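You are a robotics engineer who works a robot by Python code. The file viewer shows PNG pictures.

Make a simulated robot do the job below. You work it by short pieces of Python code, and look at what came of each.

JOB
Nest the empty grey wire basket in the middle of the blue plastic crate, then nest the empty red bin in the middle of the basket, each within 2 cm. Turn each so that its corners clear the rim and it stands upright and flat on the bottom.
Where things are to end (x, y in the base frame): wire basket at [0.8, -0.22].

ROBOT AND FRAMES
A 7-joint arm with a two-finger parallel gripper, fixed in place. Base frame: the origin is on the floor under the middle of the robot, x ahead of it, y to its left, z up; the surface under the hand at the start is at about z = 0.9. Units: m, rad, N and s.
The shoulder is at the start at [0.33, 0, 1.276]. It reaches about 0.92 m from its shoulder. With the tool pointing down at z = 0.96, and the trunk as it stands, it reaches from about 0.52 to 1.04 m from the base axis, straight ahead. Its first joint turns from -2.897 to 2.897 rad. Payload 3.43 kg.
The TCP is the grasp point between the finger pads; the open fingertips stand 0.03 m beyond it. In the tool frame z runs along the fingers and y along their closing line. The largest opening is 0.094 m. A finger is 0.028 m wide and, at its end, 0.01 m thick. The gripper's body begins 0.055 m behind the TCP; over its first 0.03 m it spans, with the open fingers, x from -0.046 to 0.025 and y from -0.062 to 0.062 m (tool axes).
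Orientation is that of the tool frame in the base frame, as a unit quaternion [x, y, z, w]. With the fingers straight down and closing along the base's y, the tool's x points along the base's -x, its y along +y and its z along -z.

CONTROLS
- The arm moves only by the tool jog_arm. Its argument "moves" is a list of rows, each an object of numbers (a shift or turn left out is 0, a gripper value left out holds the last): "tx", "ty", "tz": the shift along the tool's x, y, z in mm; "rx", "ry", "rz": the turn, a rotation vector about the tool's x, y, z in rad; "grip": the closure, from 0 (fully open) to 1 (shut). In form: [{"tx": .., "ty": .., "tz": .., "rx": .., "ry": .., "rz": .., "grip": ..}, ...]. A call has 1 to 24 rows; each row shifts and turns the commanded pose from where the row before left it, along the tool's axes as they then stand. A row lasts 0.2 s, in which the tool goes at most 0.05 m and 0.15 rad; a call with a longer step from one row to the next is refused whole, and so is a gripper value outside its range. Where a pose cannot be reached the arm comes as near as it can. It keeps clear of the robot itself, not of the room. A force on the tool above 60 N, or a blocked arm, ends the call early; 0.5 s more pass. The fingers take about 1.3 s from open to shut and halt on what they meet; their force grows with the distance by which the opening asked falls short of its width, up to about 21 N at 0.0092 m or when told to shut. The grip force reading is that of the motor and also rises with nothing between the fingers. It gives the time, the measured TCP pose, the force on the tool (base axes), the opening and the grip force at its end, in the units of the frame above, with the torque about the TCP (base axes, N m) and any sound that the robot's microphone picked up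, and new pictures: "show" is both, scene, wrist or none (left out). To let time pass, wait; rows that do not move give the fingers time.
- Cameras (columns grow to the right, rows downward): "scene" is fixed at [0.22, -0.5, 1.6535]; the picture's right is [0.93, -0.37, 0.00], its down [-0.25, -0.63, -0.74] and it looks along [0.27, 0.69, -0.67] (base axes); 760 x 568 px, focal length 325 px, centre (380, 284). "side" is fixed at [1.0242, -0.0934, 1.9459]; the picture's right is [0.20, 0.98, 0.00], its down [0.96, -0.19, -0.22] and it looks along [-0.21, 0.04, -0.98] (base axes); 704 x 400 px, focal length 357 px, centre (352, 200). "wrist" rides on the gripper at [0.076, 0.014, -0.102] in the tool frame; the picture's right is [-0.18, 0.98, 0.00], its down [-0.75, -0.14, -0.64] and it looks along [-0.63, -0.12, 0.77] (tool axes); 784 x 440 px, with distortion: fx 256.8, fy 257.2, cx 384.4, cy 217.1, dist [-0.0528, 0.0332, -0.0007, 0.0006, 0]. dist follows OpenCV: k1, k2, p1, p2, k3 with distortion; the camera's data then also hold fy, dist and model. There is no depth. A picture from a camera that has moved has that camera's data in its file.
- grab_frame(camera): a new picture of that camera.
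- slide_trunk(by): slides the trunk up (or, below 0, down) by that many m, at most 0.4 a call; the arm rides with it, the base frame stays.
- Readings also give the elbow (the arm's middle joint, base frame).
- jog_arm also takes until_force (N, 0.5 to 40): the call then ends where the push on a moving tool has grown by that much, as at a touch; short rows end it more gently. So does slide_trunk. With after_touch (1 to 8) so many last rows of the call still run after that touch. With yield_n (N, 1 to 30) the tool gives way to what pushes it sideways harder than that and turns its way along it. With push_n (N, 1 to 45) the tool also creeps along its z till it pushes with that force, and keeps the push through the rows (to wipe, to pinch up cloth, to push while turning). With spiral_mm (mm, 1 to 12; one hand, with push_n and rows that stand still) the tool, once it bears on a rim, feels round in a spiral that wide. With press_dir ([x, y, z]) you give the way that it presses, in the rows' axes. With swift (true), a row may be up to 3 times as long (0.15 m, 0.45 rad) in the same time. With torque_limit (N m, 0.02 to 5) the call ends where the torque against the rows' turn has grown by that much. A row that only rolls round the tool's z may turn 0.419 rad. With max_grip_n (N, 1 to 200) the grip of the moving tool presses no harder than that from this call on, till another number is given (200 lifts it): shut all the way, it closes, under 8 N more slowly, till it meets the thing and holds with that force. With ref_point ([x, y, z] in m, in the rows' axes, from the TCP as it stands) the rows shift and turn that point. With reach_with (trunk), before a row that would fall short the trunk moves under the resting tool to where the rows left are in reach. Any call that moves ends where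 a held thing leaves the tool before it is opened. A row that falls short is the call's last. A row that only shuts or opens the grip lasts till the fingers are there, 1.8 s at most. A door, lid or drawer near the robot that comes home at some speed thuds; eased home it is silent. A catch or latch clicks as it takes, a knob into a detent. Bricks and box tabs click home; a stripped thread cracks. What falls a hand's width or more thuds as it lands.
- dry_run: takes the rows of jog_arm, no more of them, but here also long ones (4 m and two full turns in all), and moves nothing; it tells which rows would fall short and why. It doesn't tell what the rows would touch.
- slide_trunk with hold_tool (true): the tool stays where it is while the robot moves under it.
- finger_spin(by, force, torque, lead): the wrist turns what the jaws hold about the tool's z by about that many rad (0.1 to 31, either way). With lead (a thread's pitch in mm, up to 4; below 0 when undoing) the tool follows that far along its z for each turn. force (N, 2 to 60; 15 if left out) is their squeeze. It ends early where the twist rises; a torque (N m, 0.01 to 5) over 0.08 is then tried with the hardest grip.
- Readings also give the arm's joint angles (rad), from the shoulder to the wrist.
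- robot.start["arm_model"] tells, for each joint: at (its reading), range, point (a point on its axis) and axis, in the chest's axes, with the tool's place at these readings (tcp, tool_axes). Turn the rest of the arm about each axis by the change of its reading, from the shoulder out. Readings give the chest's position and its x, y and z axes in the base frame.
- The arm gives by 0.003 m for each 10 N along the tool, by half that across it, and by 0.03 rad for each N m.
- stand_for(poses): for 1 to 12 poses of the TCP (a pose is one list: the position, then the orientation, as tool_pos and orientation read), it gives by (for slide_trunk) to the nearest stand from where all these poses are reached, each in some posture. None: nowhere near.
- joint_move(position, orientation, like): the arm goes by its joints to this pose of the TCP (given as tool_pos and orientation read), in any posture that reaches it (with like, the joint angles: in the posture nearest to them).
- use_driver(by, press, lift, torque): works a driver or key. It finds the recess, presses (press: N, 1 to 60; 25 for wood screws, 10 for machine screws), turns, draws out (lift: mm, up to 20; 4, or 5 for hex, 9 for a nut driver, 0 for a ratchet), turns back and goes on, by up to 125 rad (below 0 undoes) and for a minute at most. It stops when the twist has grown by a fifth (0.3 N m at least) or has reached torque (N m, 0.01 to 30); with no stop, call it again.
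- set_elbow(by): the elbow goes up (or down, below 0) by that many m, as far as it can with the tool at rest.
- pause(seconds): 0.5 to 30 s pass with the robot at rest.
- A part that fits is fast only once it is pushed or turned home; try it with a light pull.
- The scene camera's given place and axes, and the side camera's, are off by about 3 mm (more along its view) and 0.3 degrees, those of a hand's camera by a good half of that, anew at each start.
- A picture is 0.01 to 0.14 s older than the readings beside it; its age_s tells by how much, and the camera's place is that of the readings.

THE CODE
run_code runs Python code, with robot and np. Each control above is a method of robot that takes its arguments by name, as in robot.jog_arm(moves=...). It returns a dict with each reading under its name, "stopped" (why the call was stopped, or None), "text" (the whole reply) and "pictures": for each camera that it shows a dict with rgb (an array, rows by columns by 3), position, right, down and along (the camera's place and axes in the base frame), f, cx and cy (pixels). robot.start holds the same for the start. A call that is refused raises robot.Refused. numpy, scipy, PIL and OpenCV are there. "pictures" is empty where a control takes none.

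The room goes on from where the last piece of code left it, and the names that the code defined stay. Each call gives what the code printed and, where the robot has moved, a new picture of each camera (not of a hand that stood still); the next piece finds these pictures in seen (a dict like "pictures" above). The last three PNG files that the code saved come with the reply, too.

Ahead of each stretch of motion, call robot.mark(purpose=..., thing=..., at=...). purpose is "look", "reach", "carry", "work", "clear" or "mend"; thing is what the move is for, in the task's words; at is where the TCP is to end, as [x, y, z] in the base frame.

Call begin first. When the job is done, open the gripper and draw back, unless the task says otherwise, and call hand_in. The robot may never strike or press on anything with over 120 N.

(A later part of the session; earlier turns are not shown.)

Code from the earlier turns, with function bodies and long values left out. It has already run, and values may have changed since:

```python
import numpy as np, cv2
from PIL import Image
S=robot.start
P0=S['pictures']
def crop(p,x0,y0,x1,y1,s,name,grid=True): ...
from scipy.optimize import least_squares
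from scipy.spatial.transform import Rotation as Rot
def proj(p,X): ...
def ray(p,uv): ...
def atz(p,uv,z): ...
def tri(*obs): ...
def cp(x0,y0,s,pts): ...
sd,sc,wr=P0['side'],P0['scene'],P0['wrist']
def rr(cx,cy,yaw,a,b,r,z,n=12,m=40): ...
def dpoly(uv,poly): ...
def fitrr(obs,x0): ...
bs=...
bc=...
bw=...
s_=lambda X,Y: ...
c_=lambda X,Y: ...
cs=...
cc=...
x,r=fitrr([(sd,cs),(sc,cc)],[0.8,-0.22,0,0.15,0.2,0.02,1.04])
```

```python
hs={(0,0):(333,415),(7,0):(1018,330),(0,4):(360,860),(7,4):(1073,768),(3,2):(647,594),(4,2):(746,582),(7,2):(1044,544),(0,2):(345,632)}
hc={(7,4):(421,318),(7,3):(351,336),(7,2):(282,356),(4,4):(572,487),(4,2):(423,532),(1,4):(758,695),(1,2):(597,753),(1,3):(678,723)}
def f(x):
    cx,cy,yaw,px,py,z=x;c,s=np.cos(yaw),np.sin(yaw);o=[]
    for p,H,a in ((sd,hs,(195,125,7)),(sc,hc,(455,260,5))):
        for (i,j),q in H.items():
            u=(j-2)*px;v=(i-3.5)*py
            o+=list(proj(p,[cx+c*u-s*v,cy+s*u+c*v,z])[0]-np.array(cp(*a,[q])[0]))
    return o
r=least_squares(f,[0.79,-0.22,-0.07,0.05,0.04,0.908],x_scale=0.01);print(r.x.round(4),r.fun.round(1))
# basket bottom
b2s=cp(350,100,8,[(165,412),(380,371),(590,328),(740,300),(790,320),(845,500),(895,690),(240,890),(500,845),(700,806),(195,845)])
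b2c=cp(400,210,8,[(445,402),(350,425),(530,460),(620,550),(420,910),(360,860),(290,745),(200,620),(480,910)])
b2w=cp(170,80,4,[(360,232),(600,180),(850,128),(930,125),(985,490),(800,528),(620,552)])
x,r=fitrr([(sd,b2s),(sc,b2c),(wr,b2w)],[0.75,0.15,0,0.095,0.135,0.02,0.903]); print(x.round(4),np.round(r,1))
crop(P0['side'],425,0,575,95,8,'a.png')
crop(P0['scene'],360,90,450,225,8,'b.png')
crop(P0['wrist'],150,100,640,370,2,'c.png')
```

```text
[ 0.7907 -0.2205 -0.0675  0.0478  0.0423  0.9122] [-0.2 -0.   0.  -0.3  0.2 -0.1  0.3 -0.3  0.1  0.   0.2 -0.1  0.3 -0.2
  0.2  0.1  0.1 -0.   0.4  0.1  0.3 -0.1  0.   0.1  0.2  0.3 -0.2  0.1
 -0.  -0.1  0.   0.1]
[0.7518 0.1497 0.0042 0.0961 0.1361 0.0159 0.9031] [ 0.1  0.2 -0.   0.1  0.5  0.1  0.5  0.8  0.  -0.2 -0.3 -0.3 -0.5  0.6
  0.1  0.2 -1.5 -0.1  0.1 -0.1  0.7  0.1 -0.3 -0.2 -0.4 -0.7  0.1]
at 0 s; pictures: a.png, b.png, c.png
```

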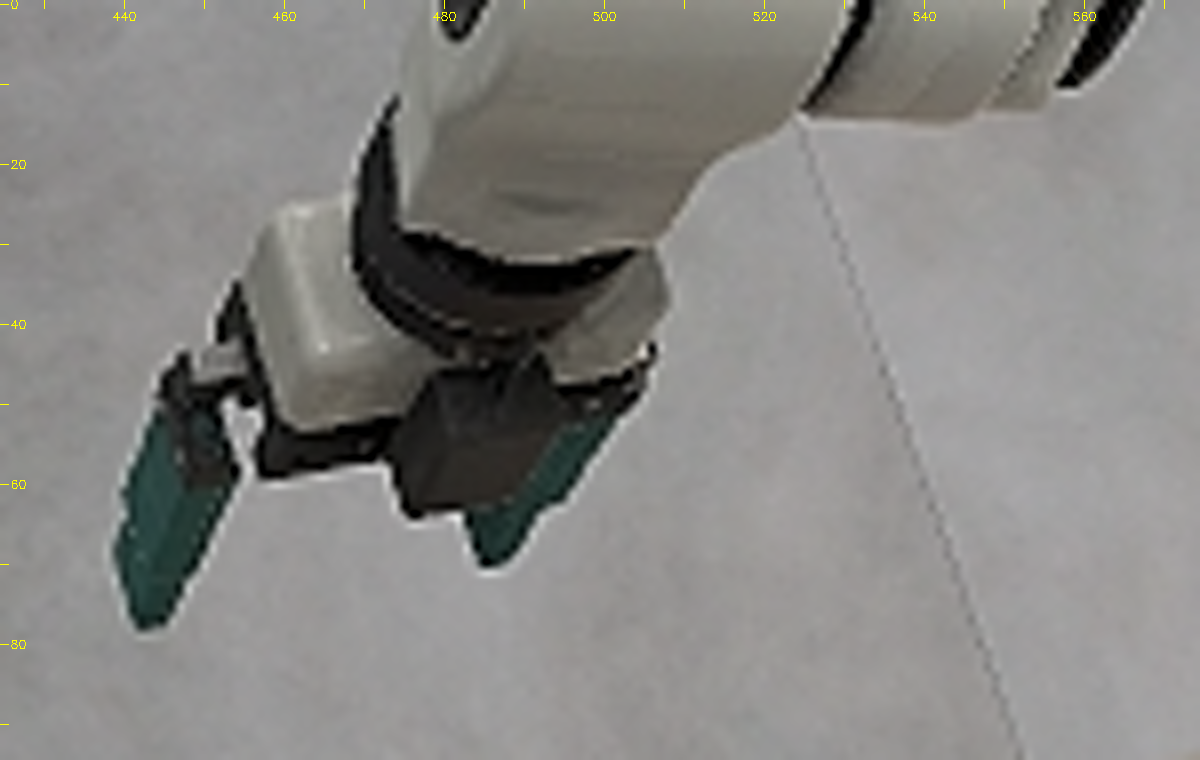

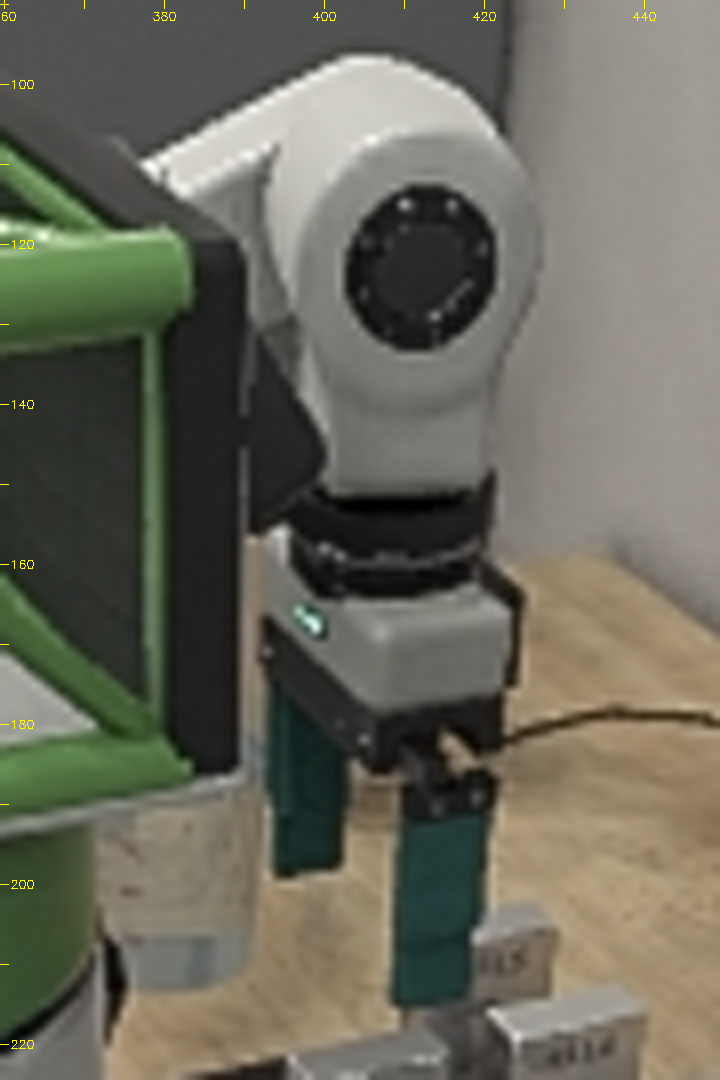

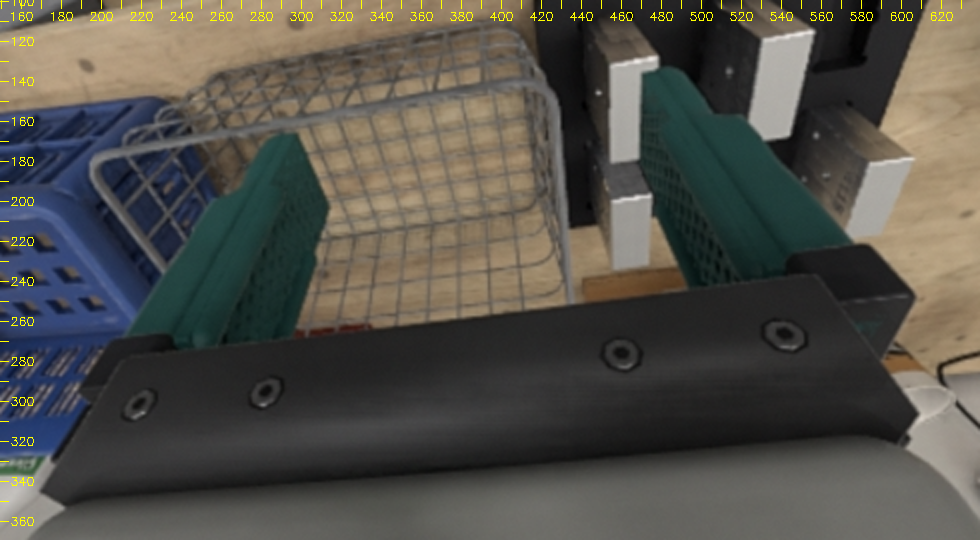

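```python
R0=Rot.from_quat(S['orientation']).as_matrix(); T0=np.array(S['tool_pos'])
def toolpt(p,uv,R,T,ax,val):
    o=R.T@(p['position']-T); d=R.T@ray(p,uv); return (o+d*(val-o[ax])/d[ax]).round(4)
for q in [(642,72),(680,70),(715,115),(745,117),(790,160),(855,245),(700,210),(735,284),(790,255),(880,243),(913,295)]:
    print(q,toolpt(wr,cp(150,100,2,[q])[0],R0,T0,0,0.014))
print('cam in scene',proj(sc,wr['position']))
for q in [(325,460),(258,332),(252,533)]:
    print(q,toolpt(sc,cp(360,90,8,[q])[0],R0,T0,1,-0.007))
ci=cp(195,125,7,[(200,198),(600,150),(1000,98),(1123,230),(1155,500),(1188,780),(1000,860),(600,912),(200,965),(103,850),(94,550),(86,280)])
cic=cp(455,260,5,[(200,137),(400,90),(620,143),(900,380),(1150,598),(1100,700),(900,775),(700,843),(560,765),(350,495),(150,240)])
x,r=fitrr([(sd,ci),(sc,cic)],[0.793,-0.22,-0.07,0.14,0.19,0.01,1.07]); print(x.round(4),np.round(r,1))
# paper roll & others
print('roll top',tri((sd,(260,357.5)),(sc,(734,303))))
def toolR(psi,tiltvec=(0,0,0)):
    xa=np.array([np.cos(psi),np.sin(psi),0]);za=np.array([0,0,-1.]);R=np.stack([xa,np.cross(za,xa),za],1)
    return Rot.from_rotvec(tiltvec).as_matrix()@R
def rows_for(T,R,poses):
    rows=[]
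    for p in poses:
        T2,R2=np.array(p[0],float),p[1]
        d=R.T@(T2-T)*1000; rv=Rot.from_matrix(R.T@R2).as_rotvec()
        row=dict(tx=d[0],ty=d[1],tz=d[2],rx=rv[0],ry=rv[1],rz=rv[2]); row={k:float(v) for k,v in row.items()}
        if len(p)>2 and p[2] is not None: row['grip']=float(p[2])
        rows.append(row);T,R=T2,R2
    return rows
d2r=np.pi/180
for nm,pb,pg,turn in (('A,180',90,180,-90),('A,0',90,0,-90),('B,0',270,0,-90),('B,180',270,180,-90)):
  for wy in (0.066,-0.078):
    Rb=toolR(pb*d2r,(0,-0.075,0)); Rb2=Rot.from_rotvec([0,0,-0.07]).as_matrix()@Rb
    Rg=toolR(pg*d2r,(0,-18*d2r,0)); Rg2=Rot.from_rotvec([0,0,turn*d2r-0.07]).as_matrix()@Rg
    px=0.794+(0.073 if wy>0 else -0.073)
    poses=[((0.64,0.152,1.11),Rb),((0.647,0.152,1.026),Rb),((0.647,0.152,1.23),Rb),((0.69,-0.213,1.23),Rb2),((0.69,-0.213,1.036),Rb2),((0.69,-0.213,1.14),Rb2),((1.04,wy,1.11),Rg),((1.07,wy,1.015),Rg),((1.03,wy,1.22),Rg),((px,-0.195,1.22),Rg2),((px,-0.195,1.028),Rg2)]
    try: print(nm,wy,robot.dry_run(moves=rows_for(T0,R0,poses))['text'])
    except Exception as e: print(nm,e)
```

```text
(642, 72) [0.014  0.052  0.0307]
(680, 70) [0.014  0.0612 0.0281]
(715, 115) [0.014  0.0609 0.0026]
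(745, 117) [ 0.014   0.0663 -0.0003]
(790, 160) [ 0.014   0.0675 -0.0184]
(855, 245) [ 0.014   0.0659 -0.0429]
(700, 210) [ 0.014   0.0468 -0.0292]
(735, 284) [ 0.014   0.0459 -0.0476]
(790, 255) [ 0.014   0.056  -0.0432]
(880, 243) [ 0.014   0.0694 -0.0432]
(913, 295) [ 0.014   0.0675 -0.0539]
cam in scene [[380.12540947 161.70504528]]
(325, 460) [ 0.0315 -0.007  -0.1411]
(258, 332) [ 0.0553 -0.007  -0.1816]
(252, 533) [ 0.0558 -0.007  -0.1218]
[ 0.7945 -0.2221 -0.0692  0.1392  0.1899  1.3822  1.0695] [ 0.2  0.1  0.6  0.6 -0.2 -1.   0.4  0.4  0.5  0.7  0.1 -0.4  0.5  0.5
  1.9  0.3 -0.1  0.3  0.4 -0.9  1.   0.3  0.6]
roll top (array([ 1.1447, -0.317 ,  1.1316]), [array([ 0.1, -0.1]), array([0.2, 0. ])])
A,180 0.066 would fall short: row 1, 2, 3, 4, 5, 6, 7, 8, 9, 10, 11 (row 1: the arm would meet the robot's body; short by 0.086 m and 0.855 rad; another posture of the arm reaches the last pose; with reach_with the robot looks for a place from which the rows are in reach)
A,180 -0.078 would fall short: row 1, 2, 3, 4, 5, 6, 7, 8, 9, 10, 11 (row 1: the arm would meet the robot's body; short by 0.086 m and 0.855 rad; another posture of the arm reaches the last pose; with reach_with the robot looks for a place from which the rows are in reach)
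A,0 0.066 would fall short: row 1, 2, 3, 4, 5, 6, 7, 8, 9, 10, 11 (row 1: the arm would meet the robot's body; short by 0.086 m and 0.855 rad; another posture of the arm reaches the last pose; with reach_with the robot looks for a place from which the rows are in reach)
A,0 -0.078 would fall short: row 1, 2, 3, 4, 5, 6, 7, 8, 9, 10, 11 (row 1: the arm would meet the robot's body; short by 0.086 m and 0.855 rad; another posture of the arm reaches the last pose; with reach_with the robot looks for a place from which the rows are in reach)
B,0 0.066 would fall short: row 1, 2, 3, 4, 5, 6, 7, 8, 9, 10, 11 (row 1: the arm would meet the robot's body; short by 0.081 m and 0.803 rad; another posture of the arm reaches the last pose; with reach_with the robot looks for a place from which the rows are in reach)
B,0 -0.078 would fall short: row 1, 2, 3, 4, 5, 6, 7, 8, 9, 10, 11 (row 1: the arm would meet the robot's body; short by 0.081 m and 0.803 rad; another posture of the arm reaches the last pose; with reach_with the robot looks for a place from which the rows are in reach)
B,180 0.066 would fall short: row 1, 2, 3, 4, 5, 6, 7, 8, 9, 10, 11 (row 1: the arm would meet the robot's body; short by 0.081 m and 0.803 rad; another posture of the arm reaches the last pose; with reach_with the robot looks for a place from which the rows are in reach)
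B,180 -0.078 would fall short: row 1, 2, 3, 4, 5, 6, 7, 8, 9, 10, 11 (row 1: the arm would meet the robot's body; short by 0.081 m and 0.803 rad; another posture of the arm reaches the last pose; with reach_with the robot looks for a place from which the rows are in reach)
at 0 s; pictures: scene, wrist, side
```

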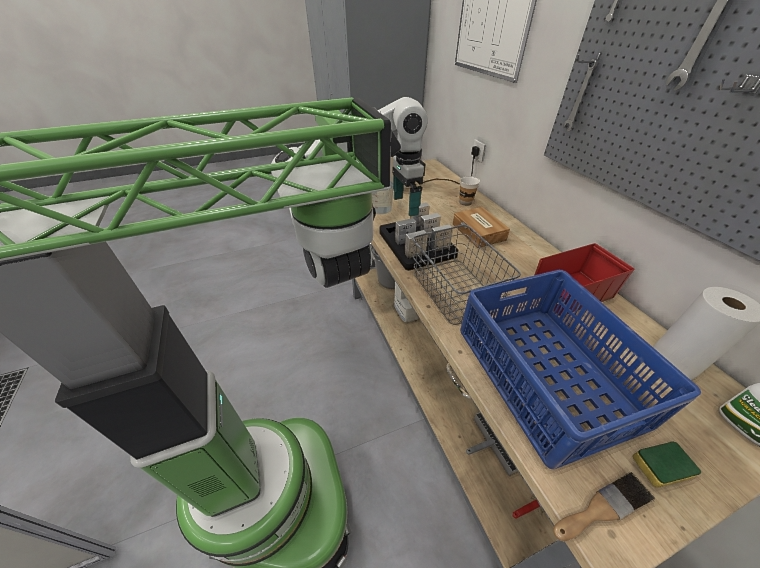

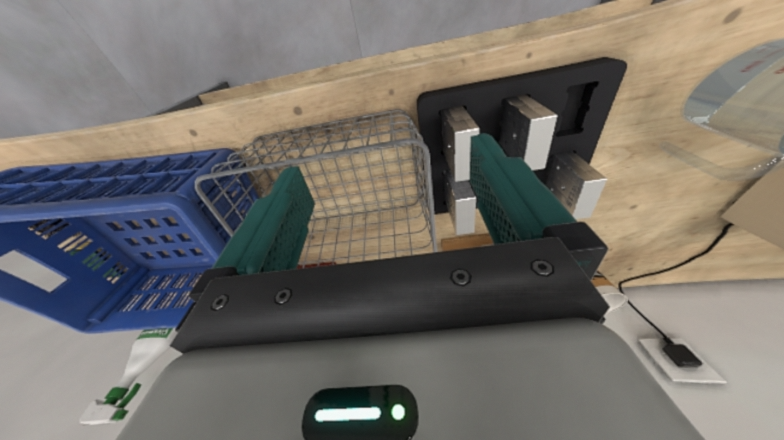

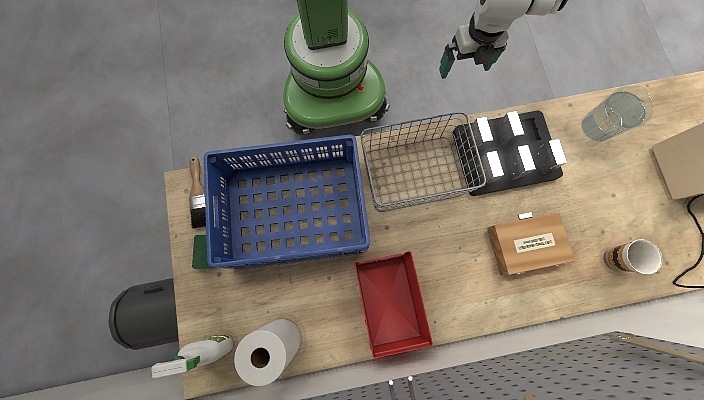

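```python
import time
def dry(T,R,poses,nm=''):
    try:
        r=robot.dry_run(moves=rows_for(T,R,poses)); print(nm,r['text']); return r
    except Exception as e: print(nm,'ERR',e)
for nm,pb,pg,turn in (('A,180',90,180,-90),('A,0',90,0,-90),('B,0',270,0,-90),('B,180',270,180,-90)):
  for wy in (0.066,-0.078):
    Rb=toolR(pb*d2r,(0,0.075,0)); Rb2=Rot.from_rotvec([0,0,-0.07]).as_matrix()@Rb
    Rg=toolR(pg*d2r,(0,-18*d2r,0)); Rg2=Rot.from_rotvec([0,0,turn*d2r-0.07]).as_matrix()@Rg
    px=0.794+(0.073 if wy>0 else -0.073)
    poses=[((0.86,0.152,1.11),Rb),((0.854,0.152,1.026),Rb),((0.854,0.152,1.23),Rb),((0.896,-0.228,1.23),Rb2),((0.896,-0.228,1.036),Rb2),((0.9,-0.228,1.14),Rb2),((1.04,wy,1.11),Rg),((1.07,wy,1.015),Rg),((1.03,wy,1.22),Rg),((px,-0.195,1.22),Rg2),((px,-0.195,1.028),Rg2)]
    r=dry(T0,R0,poses,f'{nm} {wy}')
print({k:v for k,v in r.items() if k!='pictures'})
```

```text
A,180 0.066 would fall short: row 1, 2, 3, 4, 5, 6, 7, 8, 9, 10, 11 (row 1: the arm would meet the robot's body; short by 0.272 m and 1.431 rad; another posture of the arm reaches the last pose; with reach_with the robot looks for a place from which the rows are in reach)
A,180 -0.078 would fall short: row 1, 2, 3, 4, 5, 6, 7, 8, 9, 10, 11 (row 1: the arm would meet the robot's body; short by 0.272 m and 1.431 rad; another posture of the arm reaches the last pose; with reach_with the robot looks for a place from which the rows are in reach)
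A,0 0.066 would fall short: row 1, 2, 3, 4, 5, 6, 7, 8, 9, 10, 11 (row 1: the arm would meet the robot's body; short by 0.272 m and 1.431 rad; another posture of the arm reaches the last pose; with reach_with the robot looks for a place from which the rows are in reach)
A,0 -0.078 would fall short: row 1, 2, 3, 4, 5, 6, 7, 8, 9, 10, 11 (row 1: the arm would meet the robot's body; short by 0.272 m and 1.431 rad; another posture of the arm reaches the last pose; with reach_with the robot looks for a place from which the rows are in reach)
B,0 0.066 would fall short: row 1, 2, 3, 4, 5, 6, 7, 8, 9, 10, 11 (row 1: the arm would meet the robot's body; short by 0.273 m and 1.431 rad; another posture of the arm reaches the last pose; with reach_with the robot looks for a place from which the rows are in reach)
B,0 -0.078 would fall short: row 1, 2, 3, 4, 5, 6, 7, 8, 9, 10, 11 (row 1: the arm would meet the robot's body; short by 0.273 m and 1.431 rad; another posture of the arm reaches the last pose; with reach_with the robot looks for a place from which the rows are in reach)
B,180 0.066 would fall short: row 1, 2, 3, 4, 5, 6, 7, 8, 9, 10, 11 (row 1: the arm would meet the robot's body; short by 0.273 m and 1.431 rad; another posture of the arm reaches the last pose; with reach_with the robot looks for a place from which the rows are in reach)
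B,180 -0.078 would fall short: row 1, 2, 3, 4, 5, 6, 7, 8, 9, 10, 11 (row 1: the arm would meet the robot's body; short by 0.273 m and 1.431 rad; another posture of the arm reaches the last pose; with reach_with the robot looks for a place from which the rows are in reach)
{'stopped': None, 'text': "would fall short: row 1, 2, 3, 4, 5, 6, 7, 8, 9, 10, 11 (row 1: the arm would meet the robot's body; short by 0.273 m and 1.431 rad; another posture of the arm reaches the last pose; with reach_with the robot looks for a place from which the rows are in reach)", 'would fall short': "row 1, 2, 3, 4, 5, 6, 7, 8, 9, 10, 11 (row 1: the arm would meet the robot's body; short by 0.273 m and 1.431 rad; another posture of the arm reaches the last pose; with reach_with the robot looks for a place from which the rows are in reach)"}
at 0 s; pictures: scene, wrist, side
```

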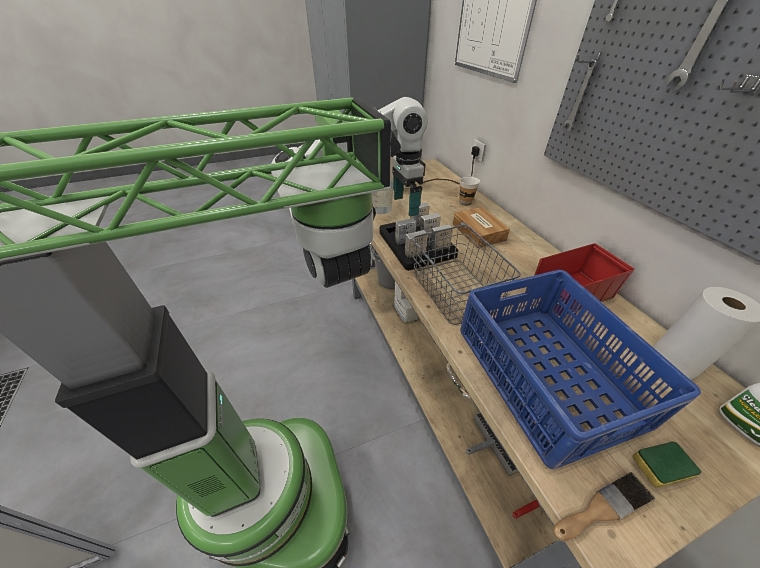

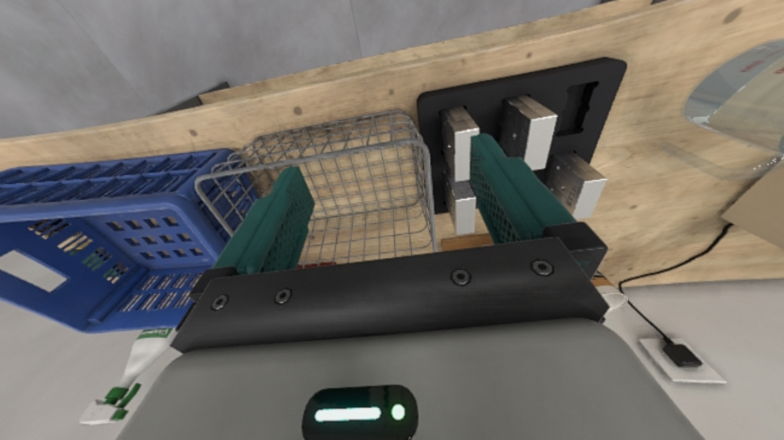

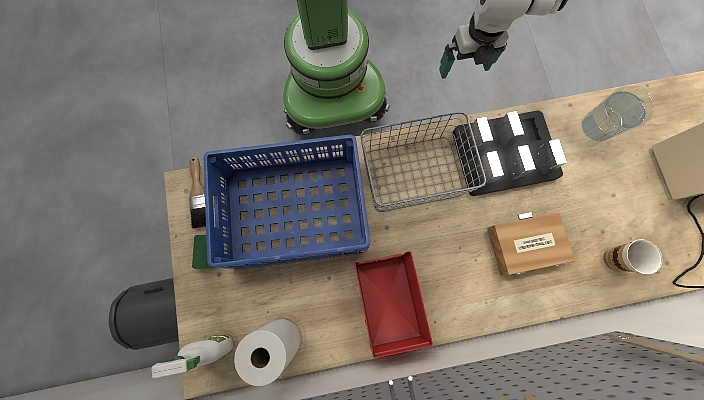

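```python
for d in [(0.1,0,0),(0.25,0,0),(0,-0.1,0),(0,0.1,0),(0,0,-0.1),(0,0,0.1),(0.1,-0.05,0),(0.25,-0.11,-0.11),(0.04,-0.11,-0.11)]:
    dry(T0,R0,[(T0+np.array(d),R0)],str(d))
for psi in (90,270):
    dry(T0,R0,[(T0,toolR(psi*d2r))],f'psi{psi}')
```

```text
(0.1, 0, 0) would fall short: row 1 (row 1: the arm would meet the robot's body; short by 0.067 m and 0.0 rad; another posture of the arm reaches the last pose; with reach_with the robot looks for a place from which the rows are in reach)
(0.25, 0, 0) would fall short: row 1 (row 1: the arm would meet the robot's body; short by 0.219 m and 0.0 rad; another posture of the arm reaches the last pose; with reach_with the robot looks for a place from which the rows are in reach)
(0, -0.1, 0) would fall short: row 1 (row 1: the arm would meet the robot's body; short by 0.01 m and 0.0 rad; the last pose is in reach with the trunk moved by 0.05 m; with reach_with the robot looks for a place from which the rows are in reach)
(0, 0.1, 0) every row is in reach
(0, 0, -0.1) every row is in reach
(0, 0, 0.1) every row is in reach
(0.1, -0.05, 0) would fall short: row 1 (row 1: the arm would meet the robot's body; short by 0.075 m and 0.0 rad; another posture of the arm reaches the last pose; with reach_with the robot looks for a place from which the rows are in reach)
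(0.25, -0.11, -0.11) would fall short: row 1 (row 1: the arm would meet the robot's body; short by 0.258 m and 0.0 rad; another posture of the arm reaches the last pose; with reach_with the robot looks for a place from which the rows are in reach)
(0.04, -0.11, -0.11) would fall short: row 1 (row 1: the arm would meet the robot's body; short by 0.099 m and 0.0 rad; another posture of the arm reaches the last pose; with reach_with the robot looks for a place from which the rows are in reach)
psi90 every row is in reach
psi270 every row is in reach
at 0 s; pictures: scene, wrist, side
```

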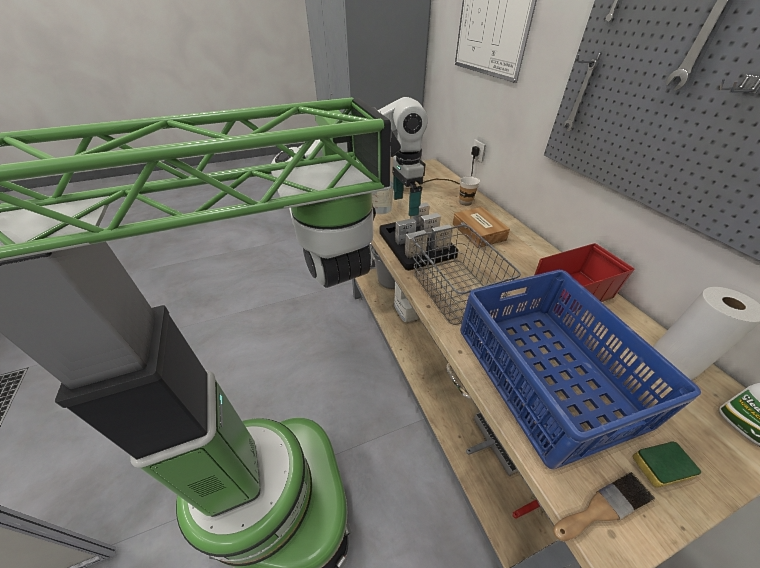

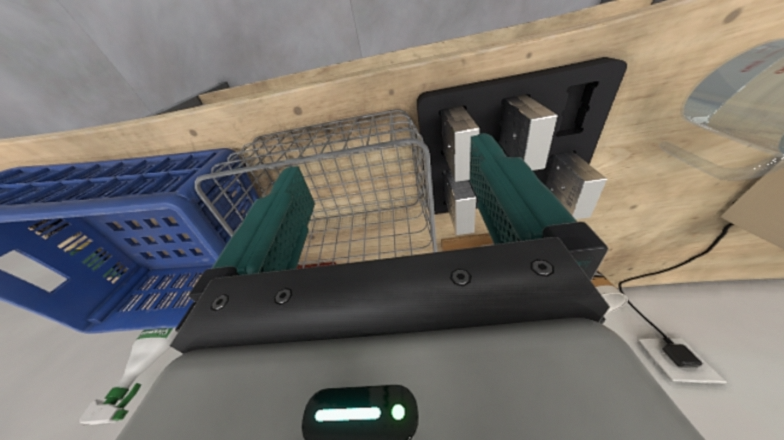

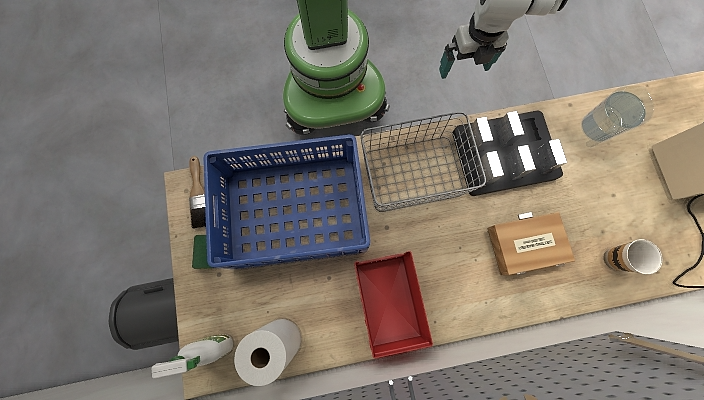

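```python
def plan(wall,pb,pg,wy,turn=-90,tilt=20,gx=1.07):
    sg=1 if wall=='far' else -1
    Rb=toolR(pb*d2r,(0,sg*0.075,0)); Rb2=Rot.from_rotvec([0,0,-0.07]).as_matrix()@Rb
    Rg=toolR(pg*d2r,(0,-tilt*d2r,0)); Rg2=Rot.from_rotvec([0,0,turn*d2r-0.07]).as_matrix()@Rg
    px=0.794+(0.073 if wy*turn<0 else -0.073)
    bx=0.751+sg*0.103; cx=0.793+sg*0.103; cy=-0.221-sg*0.007
    py=-0.221-np.sign(turn)*(1.098-gx)
    return [((bx,0.152,1.11),Rb),((bx,0.152,1.026),Rb),((bx,0.152,1.22),Rb),((cx,cy,1.22),Rb2),((cx,cy,1.036),Rb2),((cx,cy,1.14),Rb2),((gx-0.03,wy,1.11),Rg),((gx,wy,1.015),Rg),((gx-0.04,wy,1.21),Rg),((px,py,1.21),Rg2),((px,py,1.028),Rg2)]
def shift(poses,h): return [(np.array(p[0])-np.array([0,0,h]),)+tuple(p[1:]) for p in poses]
for h in (0.0,0.05,0.09,0.13):
  for wall in ('near','far'):
    dry(T0,R0,shift([(T0-np.array([0,0,0.06 if h==0 else 0]),R0)]+plan(wall,90,180,0.066),h),f'{h} {wall}')
```

```text
0.0 near would fall short: row 4, 5 (row 4: the arm would meet the robot's body; short by 0.036 m and 0.0 rad; another posture of the arm reaches the last pose; with reach_with the robot looks for a place from which the rows are in reach)
0.0 far would fall short: row 4, 5 (row 4: the arm would meet the robot's body; short by 0.073 m and 0.0 rad; another posture of the arm reaches the last pose; with reach_with the robot looks for a place from which the rows are in reach)
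0.05 near every row is in reach
0.05 far would fall short: row 4, 5 (row 4: the arm would meet the robot's body; short by 0.023 m and 0.0 rad; another posture of the arm reaches the last pose; with reach_with the robot looks for a place from which the rows are in reach)
0.09 near every row is in reach
0.09 far every row is in reach
0.13 near every row is in reach
0.13 far every row is in reach
at 0 s; pictures: scene, wrist, side
```

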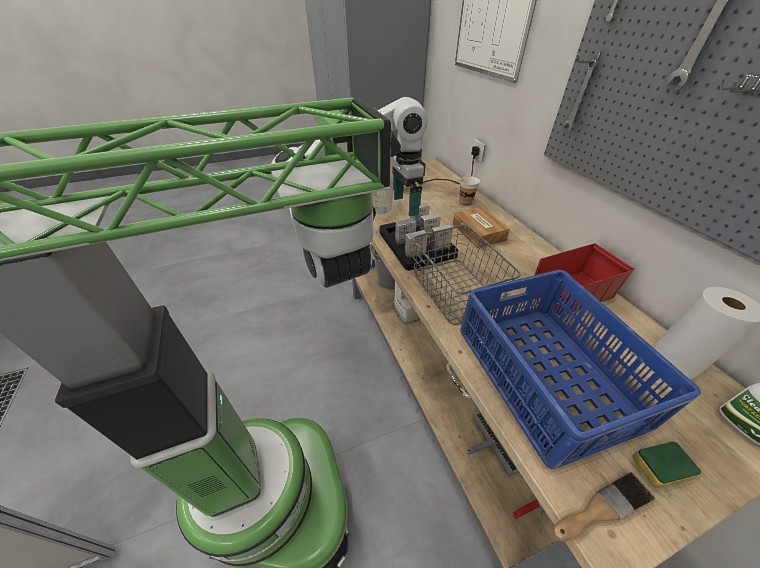

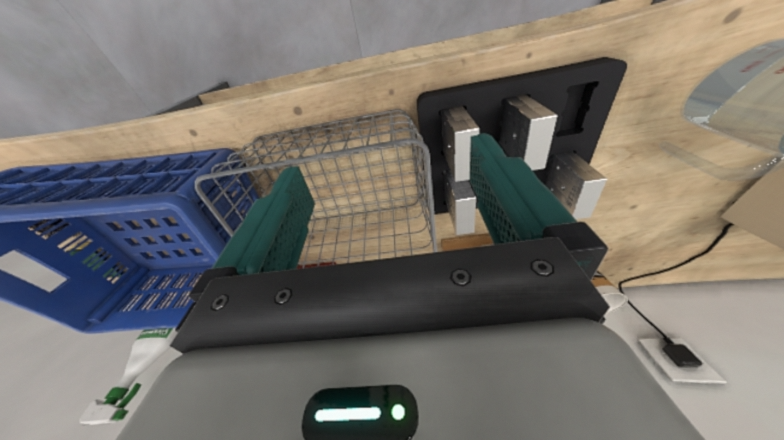

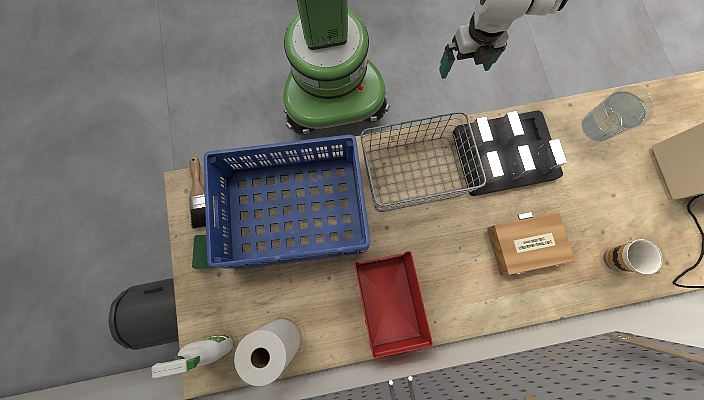

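```python
from scipy.spatial.transform import Slerp
from math import comb
def bez(ctrl,n=400):
    ctrl=np.array(ctrl,float);k=len(ctrl)-1;t=np.linspace(0,1,n)[:,None]
    return sum(comb(k,i)*t**i*(1-t)**(k-i)*ctrl[i] for i in range(k+1))
def prof(n,ra=2.0,rb=2.0):
    t=np.arange(n)+0.5; v=np.minimum(1,np.minimum(t/ra if ra else 1,(n-t)/rb if rb else 1)); return np.cumsum(v)/v.sum()
def path(ctrl,Ra,Rb,n,rot=(0,1),grip=None,ra=2.0,rb=2.0):
    C=bez(ctrl); s=np.r_[0,np.cumsum(np.linalg.norm(np.diff(C,axis=0),axis=1))]; s/=s[-1]
    sl=Slerp([0,1],Rot.from_matrix([Ra,Rb])); out=[]
    for u in prof(n,ra,rb):
        P=np.array([np.interp(u,s,C[:,i]) for i in range(3)])
        w=float(np.clip((u-rot[0])/(rot[1]-rot[0]),0,1))
        out.append((P,sl(w).as_matrix(),grip))
    return out
def check(rows):
    print(len(rows),'rows; max step',max(np.linalg.norm([r['tx'],r['ty'],r['tz']]) for r in rows).round(1),'max turn',max(np.linalg.norm([r['rx'],r['ry'],r['rz']]) for r in rows).round(3))
def pose(r): return np.array(r['tool_pos'],float),Rot.from_quat(r['orientation']).as_matrix()
Rb=toolR(90*d2r,(0,-0.075,0))
Gb=np.array([0.6476,0.1516,1.023]); Pre=Gb-0.085*Rb[:,2]
ps=path([T0,(0.61,0.215,1.16),(0.638,0.152,1.15),Pre],R0,Rb,13,grip=0.55)
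rows=rows_for(T0,R0,ps);check(rows)
dry(T0,R0,ps+[(Gb,Rb)],'approach')
for h in (0.06,0.08):
    dry(T0,R0,ps+[(Gb,Rb)]+shift(plan('near',90,180,0.066)[2:],h),f'whole {h}')
```

```text
13 rows; max step 15.0 max turn 0.143
approach every row is in reach
whole 0.06 every row is in reach
whole 0.08 every row is in reach
at 0 s; pictures: scene, wrist, side
```

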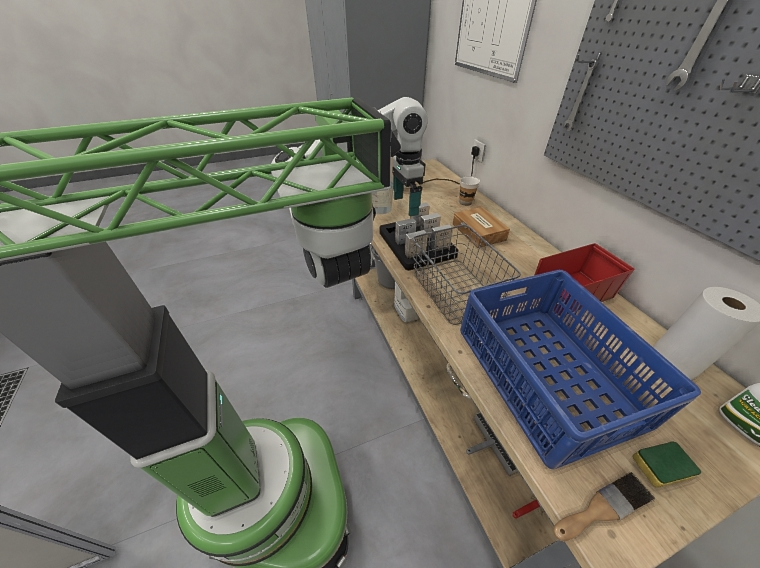

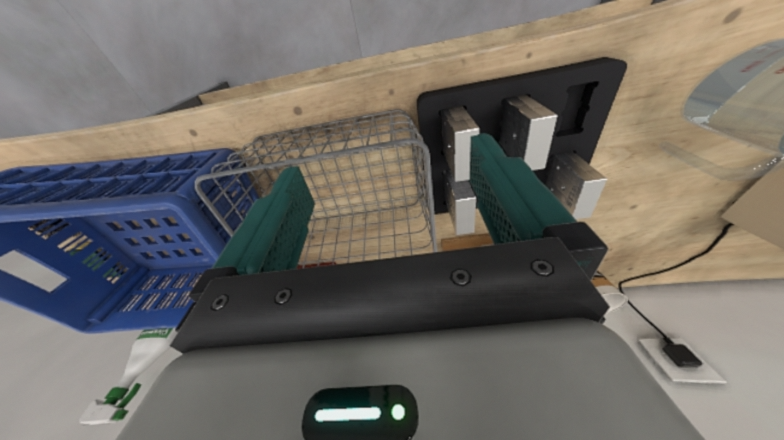

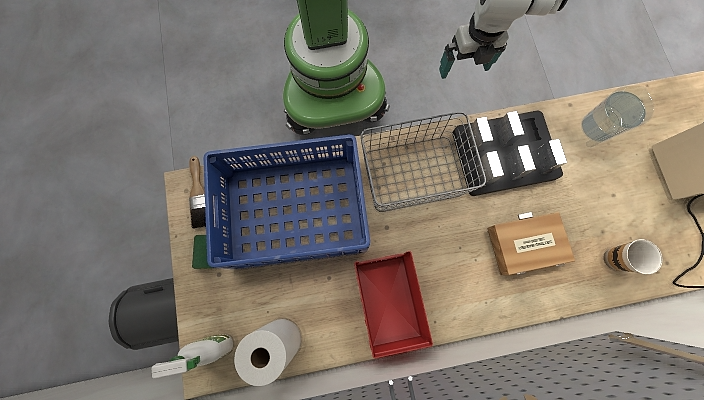

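```python
robot.mark(purpose="reach",thing="wire basket",at=Gb.tolist())
r=robot.jog_arm(moves=rows); print(r['text']); print(Pre,Rot.from_matrix(Rb).as_quat())
```

```text
t: 3.1
tool_pos: [0.6403, 0.1525, 1.1082]
orientation: [0.708, 0.705, 0.025, 0.027]
ft_force: [-0.1, 0.4, 0.1]
moment: [-0.01, -0.01, -0.01]
finger_gap: 0.0428
grip_force: 0.1
joint angles: [-1.515, 1.443, 1.36, 2.175, -1.541, -1.758, 0.937]
elbow: [0.3863, 0.3657, 1.2338]
joints allow a turn about the tool's z of: [0.175, -3.84]
trunk travel left (down, up): [-0.471, 0.139]
chest position: [0.3303, -0.0006, 1.2734]
chest axes: [[1.0, 0.0, -0.0001], [0.0, 1.0, -0.0001], [0.0001, 0.0001, 1.0]]
[0.64123097 0.1516     1.10776105] [0.70660965 0.70660965 0.02651029 0.02651029]
at 3 s; pictures: scene, wrist, side
```

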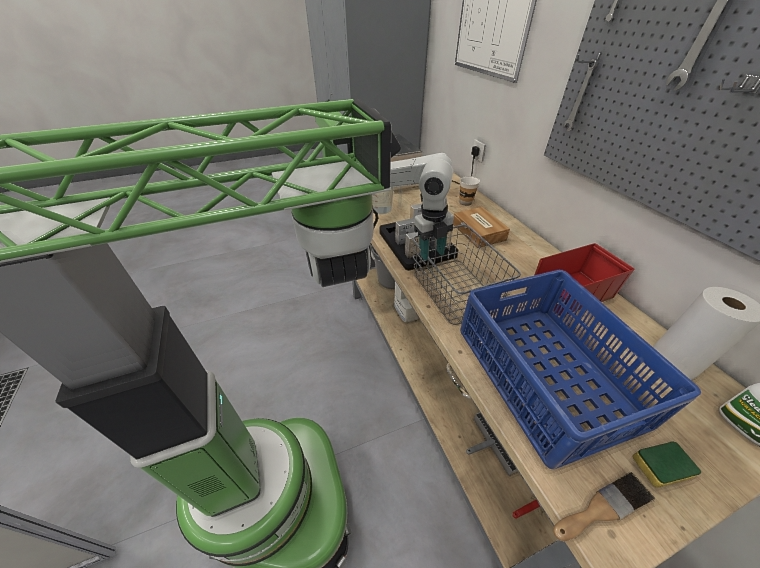

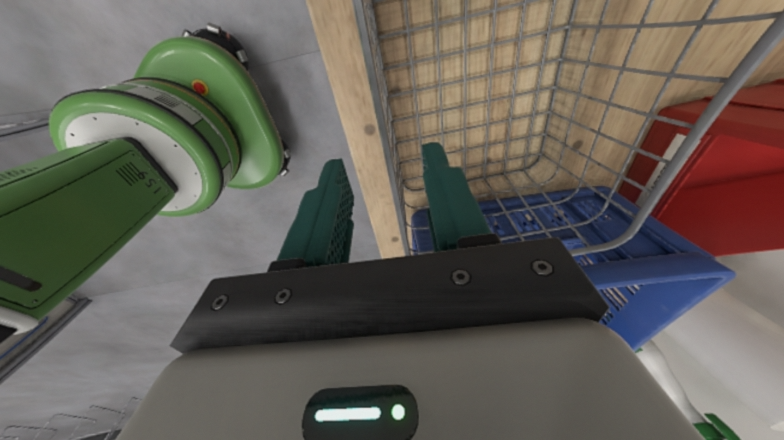

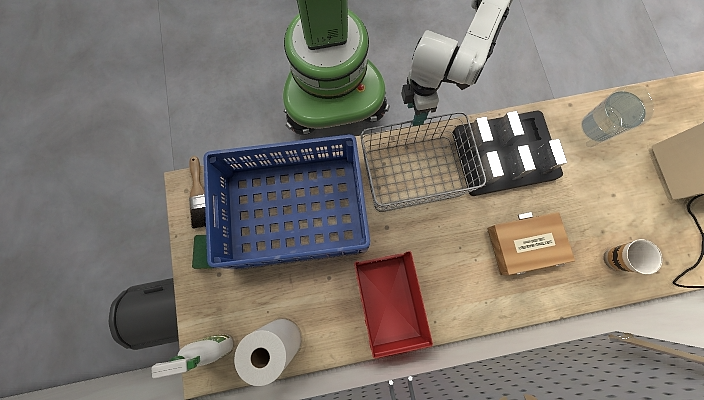

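```python
P1=dict(seen); r1=r
def over(p,polys,x0,y0,x1,y1,s,name,cols=None):
    im=cv2.resize(np.ascontiguousarray(p['rgb'][y0:y1,x0:x1]),None,fx=s,fy=s,interpolation=cv2.INTER_CUBIC)
    for k,M in enumerate(polys):
        M=np.atleast_2d(M); c=(M-p['position'])@p['along']; uv=proj(p,M)
        for (u,v),cc in zip(uv,c):
            if cc>0.03 and abs(u)<2000 and abs(v)<2000: cv2.circle(im,(int((u-x0+0.5)*s),int((v-y0+0.5)*s)),1,(cols or [(255,255,0),(0,255,0),(255,0,255),(0,255,255)])[k%4],-1)
    Image.fromarray(im).save(name)
BR=[0.7506,0.1516,-0.005,0.1047,0.148,0.021,1.0464]; BB=[0.7512,0.151,-0.005,0.096,0.137,0.016,0.903]
CR=[0.7935,-0.221,-0.07,0.15,0.2,0.016,1.069]
over(P1['wrist'],[rr(*BR),rr(*BB),rr(*CR)],330,0,784,330,3,'a.png')
crop(P1['side'],380,0,530,140,7,'b.png')
crop(P1['scene'],380,135,480,275,7,'c.png')
```

```text
at 3 s; pictures: a.png, b.png, c.png
```

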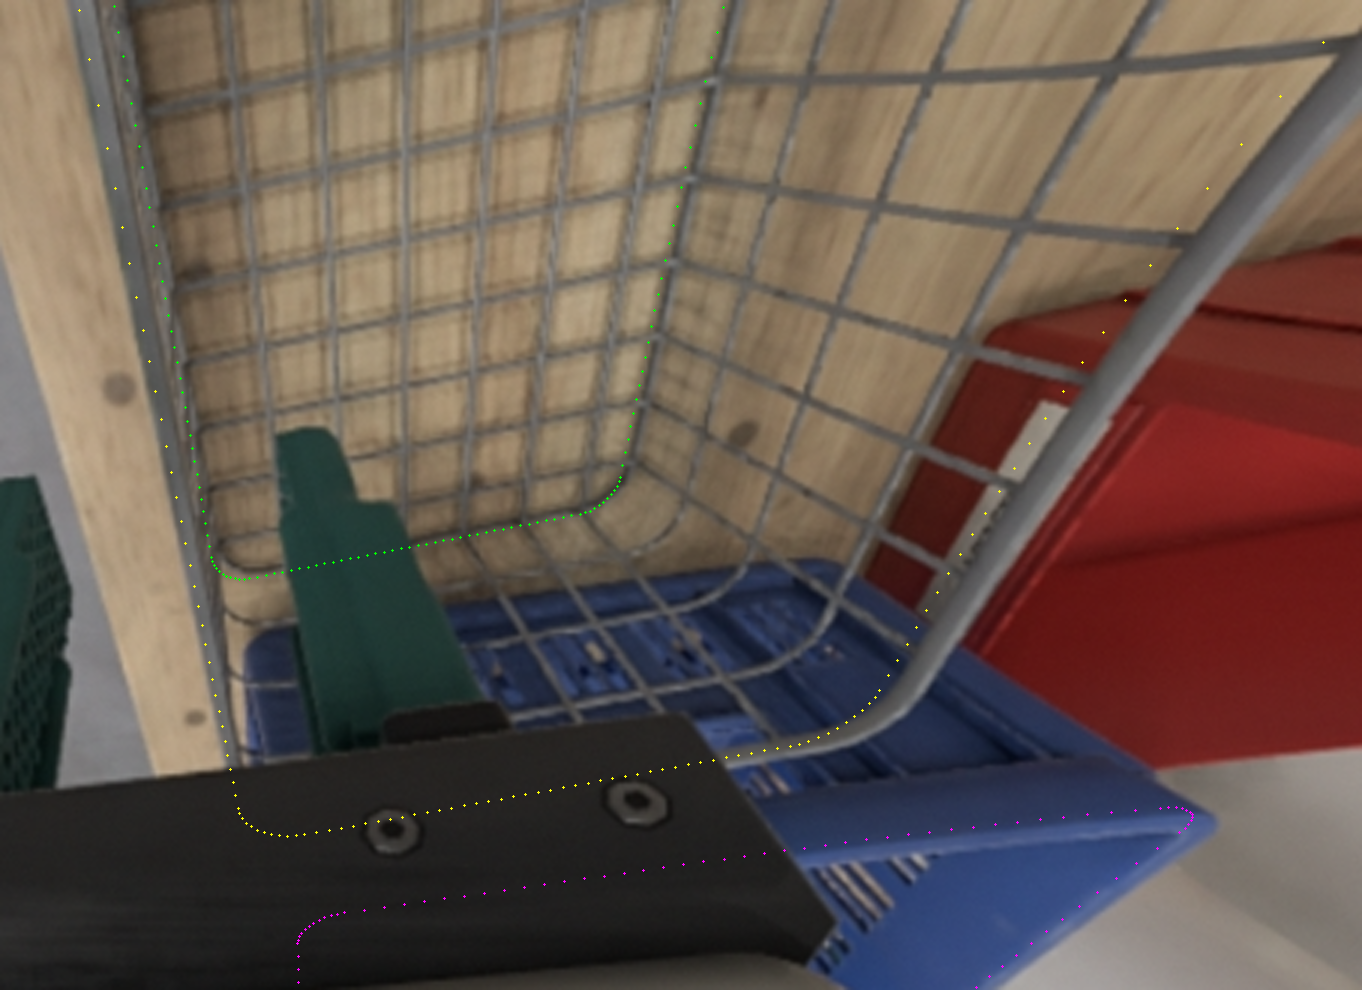

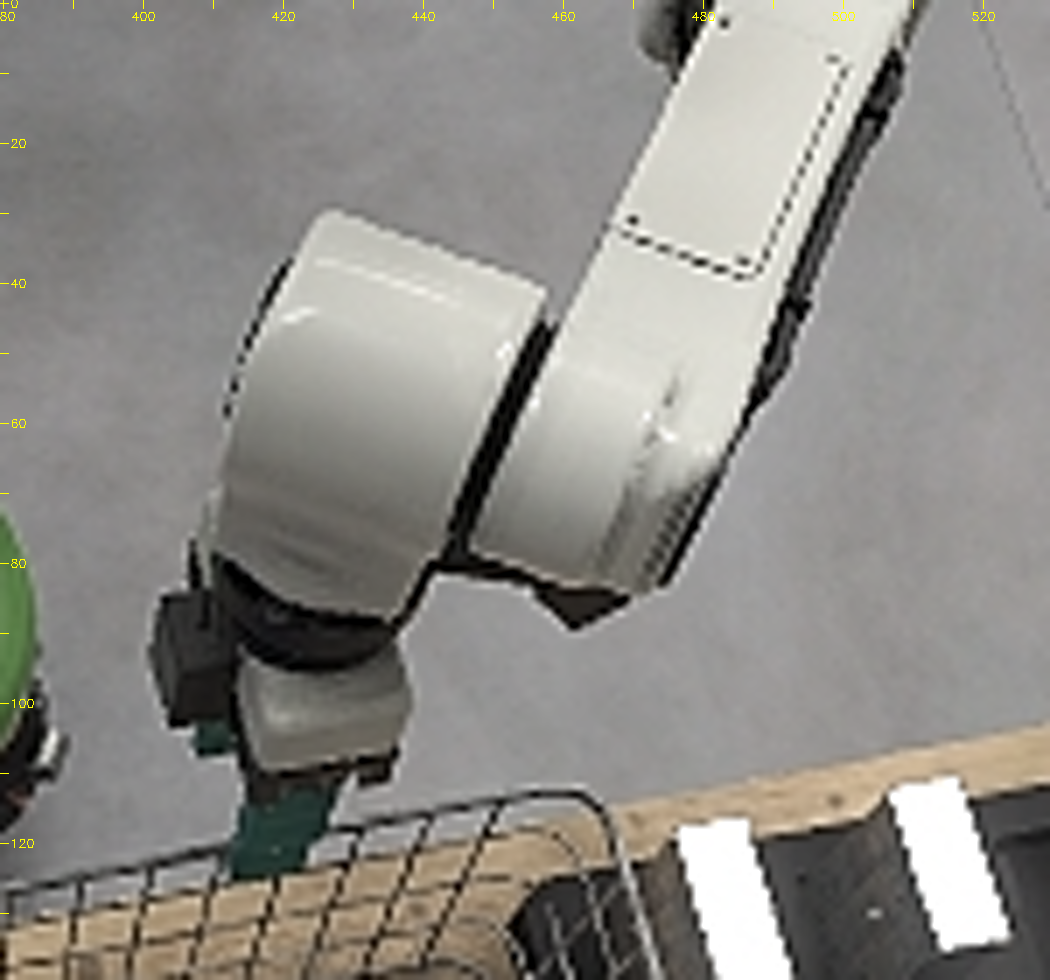

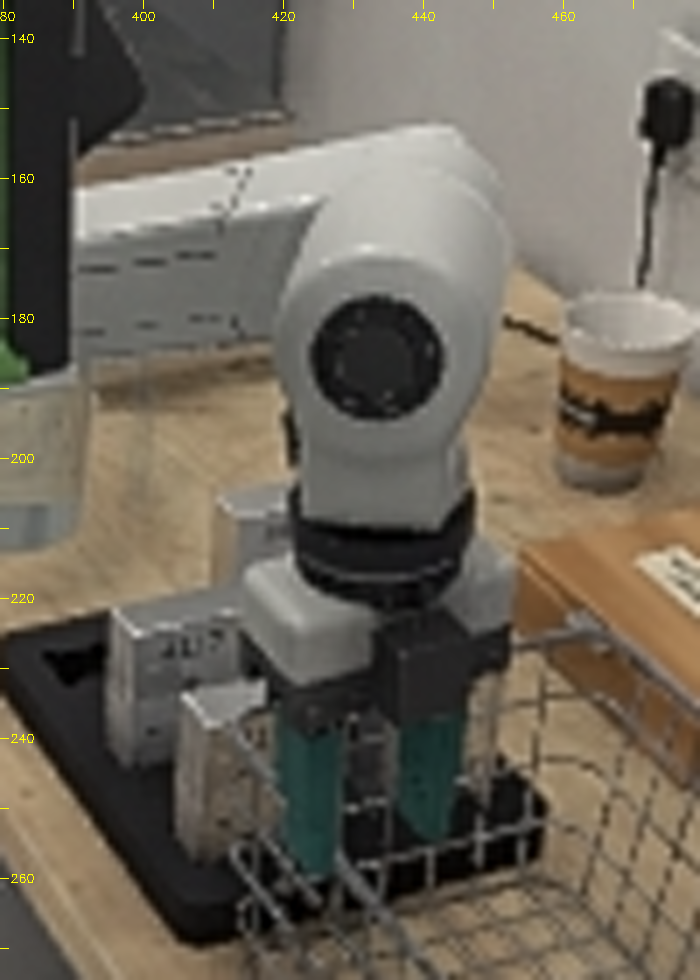

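```python
def adj(p,e):
    q=dict(p); B=np.stack([p['right'],p['down'],p['along']],1)
    q['position']=p['position']+B@e[:3]; B2=B@Rot.from_rotvec(e[3:]).as_matrix()
    q['right'],q['down'],q['along']=B2.T; return q
def projf(p,M):
    c=(M-p['position']); z=c@p['along']; rad=np.hypot(c@p['right'],c@p['down'])
    ok=(z>0.02)&(rad<2.2*z); return proj(p,M[ok])
w1=P1['wrist']
bw1=cp(330,0,3,[(88,10),(108,130),(150,360),(1345,75),(1215,255),(1095,405),(1020,505),(950,620),(905,700),(850,735),(750,760)])
b2w1=cp(330,0,3,[(730,10),(692,180),(657,335),(630,465),(600,510),(470,535),(240,570)])
cw1=cp(330,0,3,[(1190,855),(1100,915),(1010,975)])
K1=[('side',sd,cp(350,100,8,[(341,303)])[0]),('scene',sc,cp(400,210,8,[(228,771)])[0]),('wrist',wr,cp(170,80,4,[(511,123)])[0]),('wrist',w1,cp(330,0,3,[(119,388)])[0])]
K2=[('side',sd,cp(350,100,8,[(716,240)])[0]),('scene',sc,cp(400,210,8,[(67,542)])[0]),('wrist',wr,cp(170,80,4,[(885,48)])[0])]
K3=[('scene',sc,cp(390,200,4,[(281,607)])[0]),('wrist',wr,cp(170,80,4,[(93,211)])[0]),('wrist',w1,cp(330,0,3,[(195,718)])[0])]
K4=[('side',sd,cp(190,100,4,[(788,511)])[0]),('wrist',w1,cp(330,0,3,[(742,433)])[0])]
def unpack(x):
    return {'side':x[0:6],'scene':x[6:12],'wrist':x[12:18]},x[18:25],x[25:28],x[28:34],x[34:42].reshape(4,2),x[42]
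def F(x):
    E,br,bb,ho,kn,zt=unpack(x);o=[]
    for k,e in E.items():
        s=0.57 if k=='wrist' else 1
        o+=list(e/(np.array([.002,.002,.004,.004,.004,.004])*s))
    M=rr(*br); M2=rr(br[0],br[1],br[2],bb[0],bb[1],bb[2],zt+0.002)
    for k,p,pts,MM in (('side',sd,bs,M),('scene',sc,bc,M),('wrist',wr,bw,M),('wrist',w1,bw1,M),('side',sd,b2s,M2),('scene',sc,b2c,M2),('wrist',wr,b2w,M2),('wrist',w1,b2w1,M2)):
        poly=projf(adj(p,E[k]),MM); o+=[dpoly(np.array(u),poly)/0.5 for u in pts]
    for K,xy in zip((K1,K2,K3,K4),kn):
        for k,p,uv in K: o+=list((proj(adj(p,E[k]),[*xy,zt])[0]-uv)/0.4)
    cx,cy,yaw,px,py,z=ho;c,s=np.cos(yaw),np.sin(yaw)
    for k,p,H,a in (('side',sd,hs,(195,125,7)),('scene',sc,hc,(455,260,5))):
        for (i,j),q in H.items():
            u=(j-2)*px;v=(i-3.5)*py
            o+=list((proj(adj(p,E[k]),[cx+c*u-s*v,cy+s*u+c*v,z])[0]-np.array(cp(*a,[q])[0]))/0.4)
    o.append((zt-0.9)/0.003)
    return np.array(o)
x0=np.r_[np.zeros(18),BR,0.096,0.137,0.016,0.7907,-0.2205,-0.0675,0.0478,0.0423,0.9122,0.627,0.115,0.628,0.267,0.63,-0.04,0.92,0.02,0.9]
res=least_squares(F,x0,x_scale=0.01,loss='soft_l1')
E,br,bb,ho,kn,zt=unpack(res.x)
np.set_printoptions(suppress=True,linewidth=160)
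print({k:v.round(4) for k,v in E.items()});print(br.round(4),bb.round(4),ho.round(4),kn.round(4),zt,np.std(res.fun),np.abs(res.fun).max())
x,rs=fitrr([(adj(sd,E['side']),cs),(adj(sc,E['scene']),cc)],CR); print(x.round(4))
x,rs=fitrr([(adj(sd,E['side']),ci),(adj(sc,E['scene']),cic)],[0.793,-0.22,-0.07,0.14,0.19,0.005,1.07]); print(x.round(4))
```

```text
{'side': array([ 0.0005,  0.0012, -0.0006,  0.0004,  0.0015,  0.0006]), 'scene': array([ 0.0012, -0.001 ,  0.0012,  0.0024,  0.0011,  0.0065]), 'wrist': array([ 0.0004,  0.0001,  0.0027,  0.0001, -0.0025, -0.0015])}
[ 0.7523  0.1519 -0.004   0.1056  0.1472  0.0214  1.0481] [0.0955 0.137  0.0211] [ 0.7917 -0.2193 -0.0714  0.0479  0.0423  0.911 ] [[ 0.6292  0.1167]
 [ 0.6297  0.2668]
 [ 0.6287 -0.0728]
 [ 0.898   0.0384]] 0.9011368958688158 0.9965296747280125 5.900187085634757
[ 0.7944 -0.2197 -0.076   0.1501  0.1982  0.0151  1.0685]
[ 0.7956 -0.221  -0.0724  0.1391  0.1905 -1.3671  1.0685]
at 3 s; pictures: none, as the robot has not moved
```

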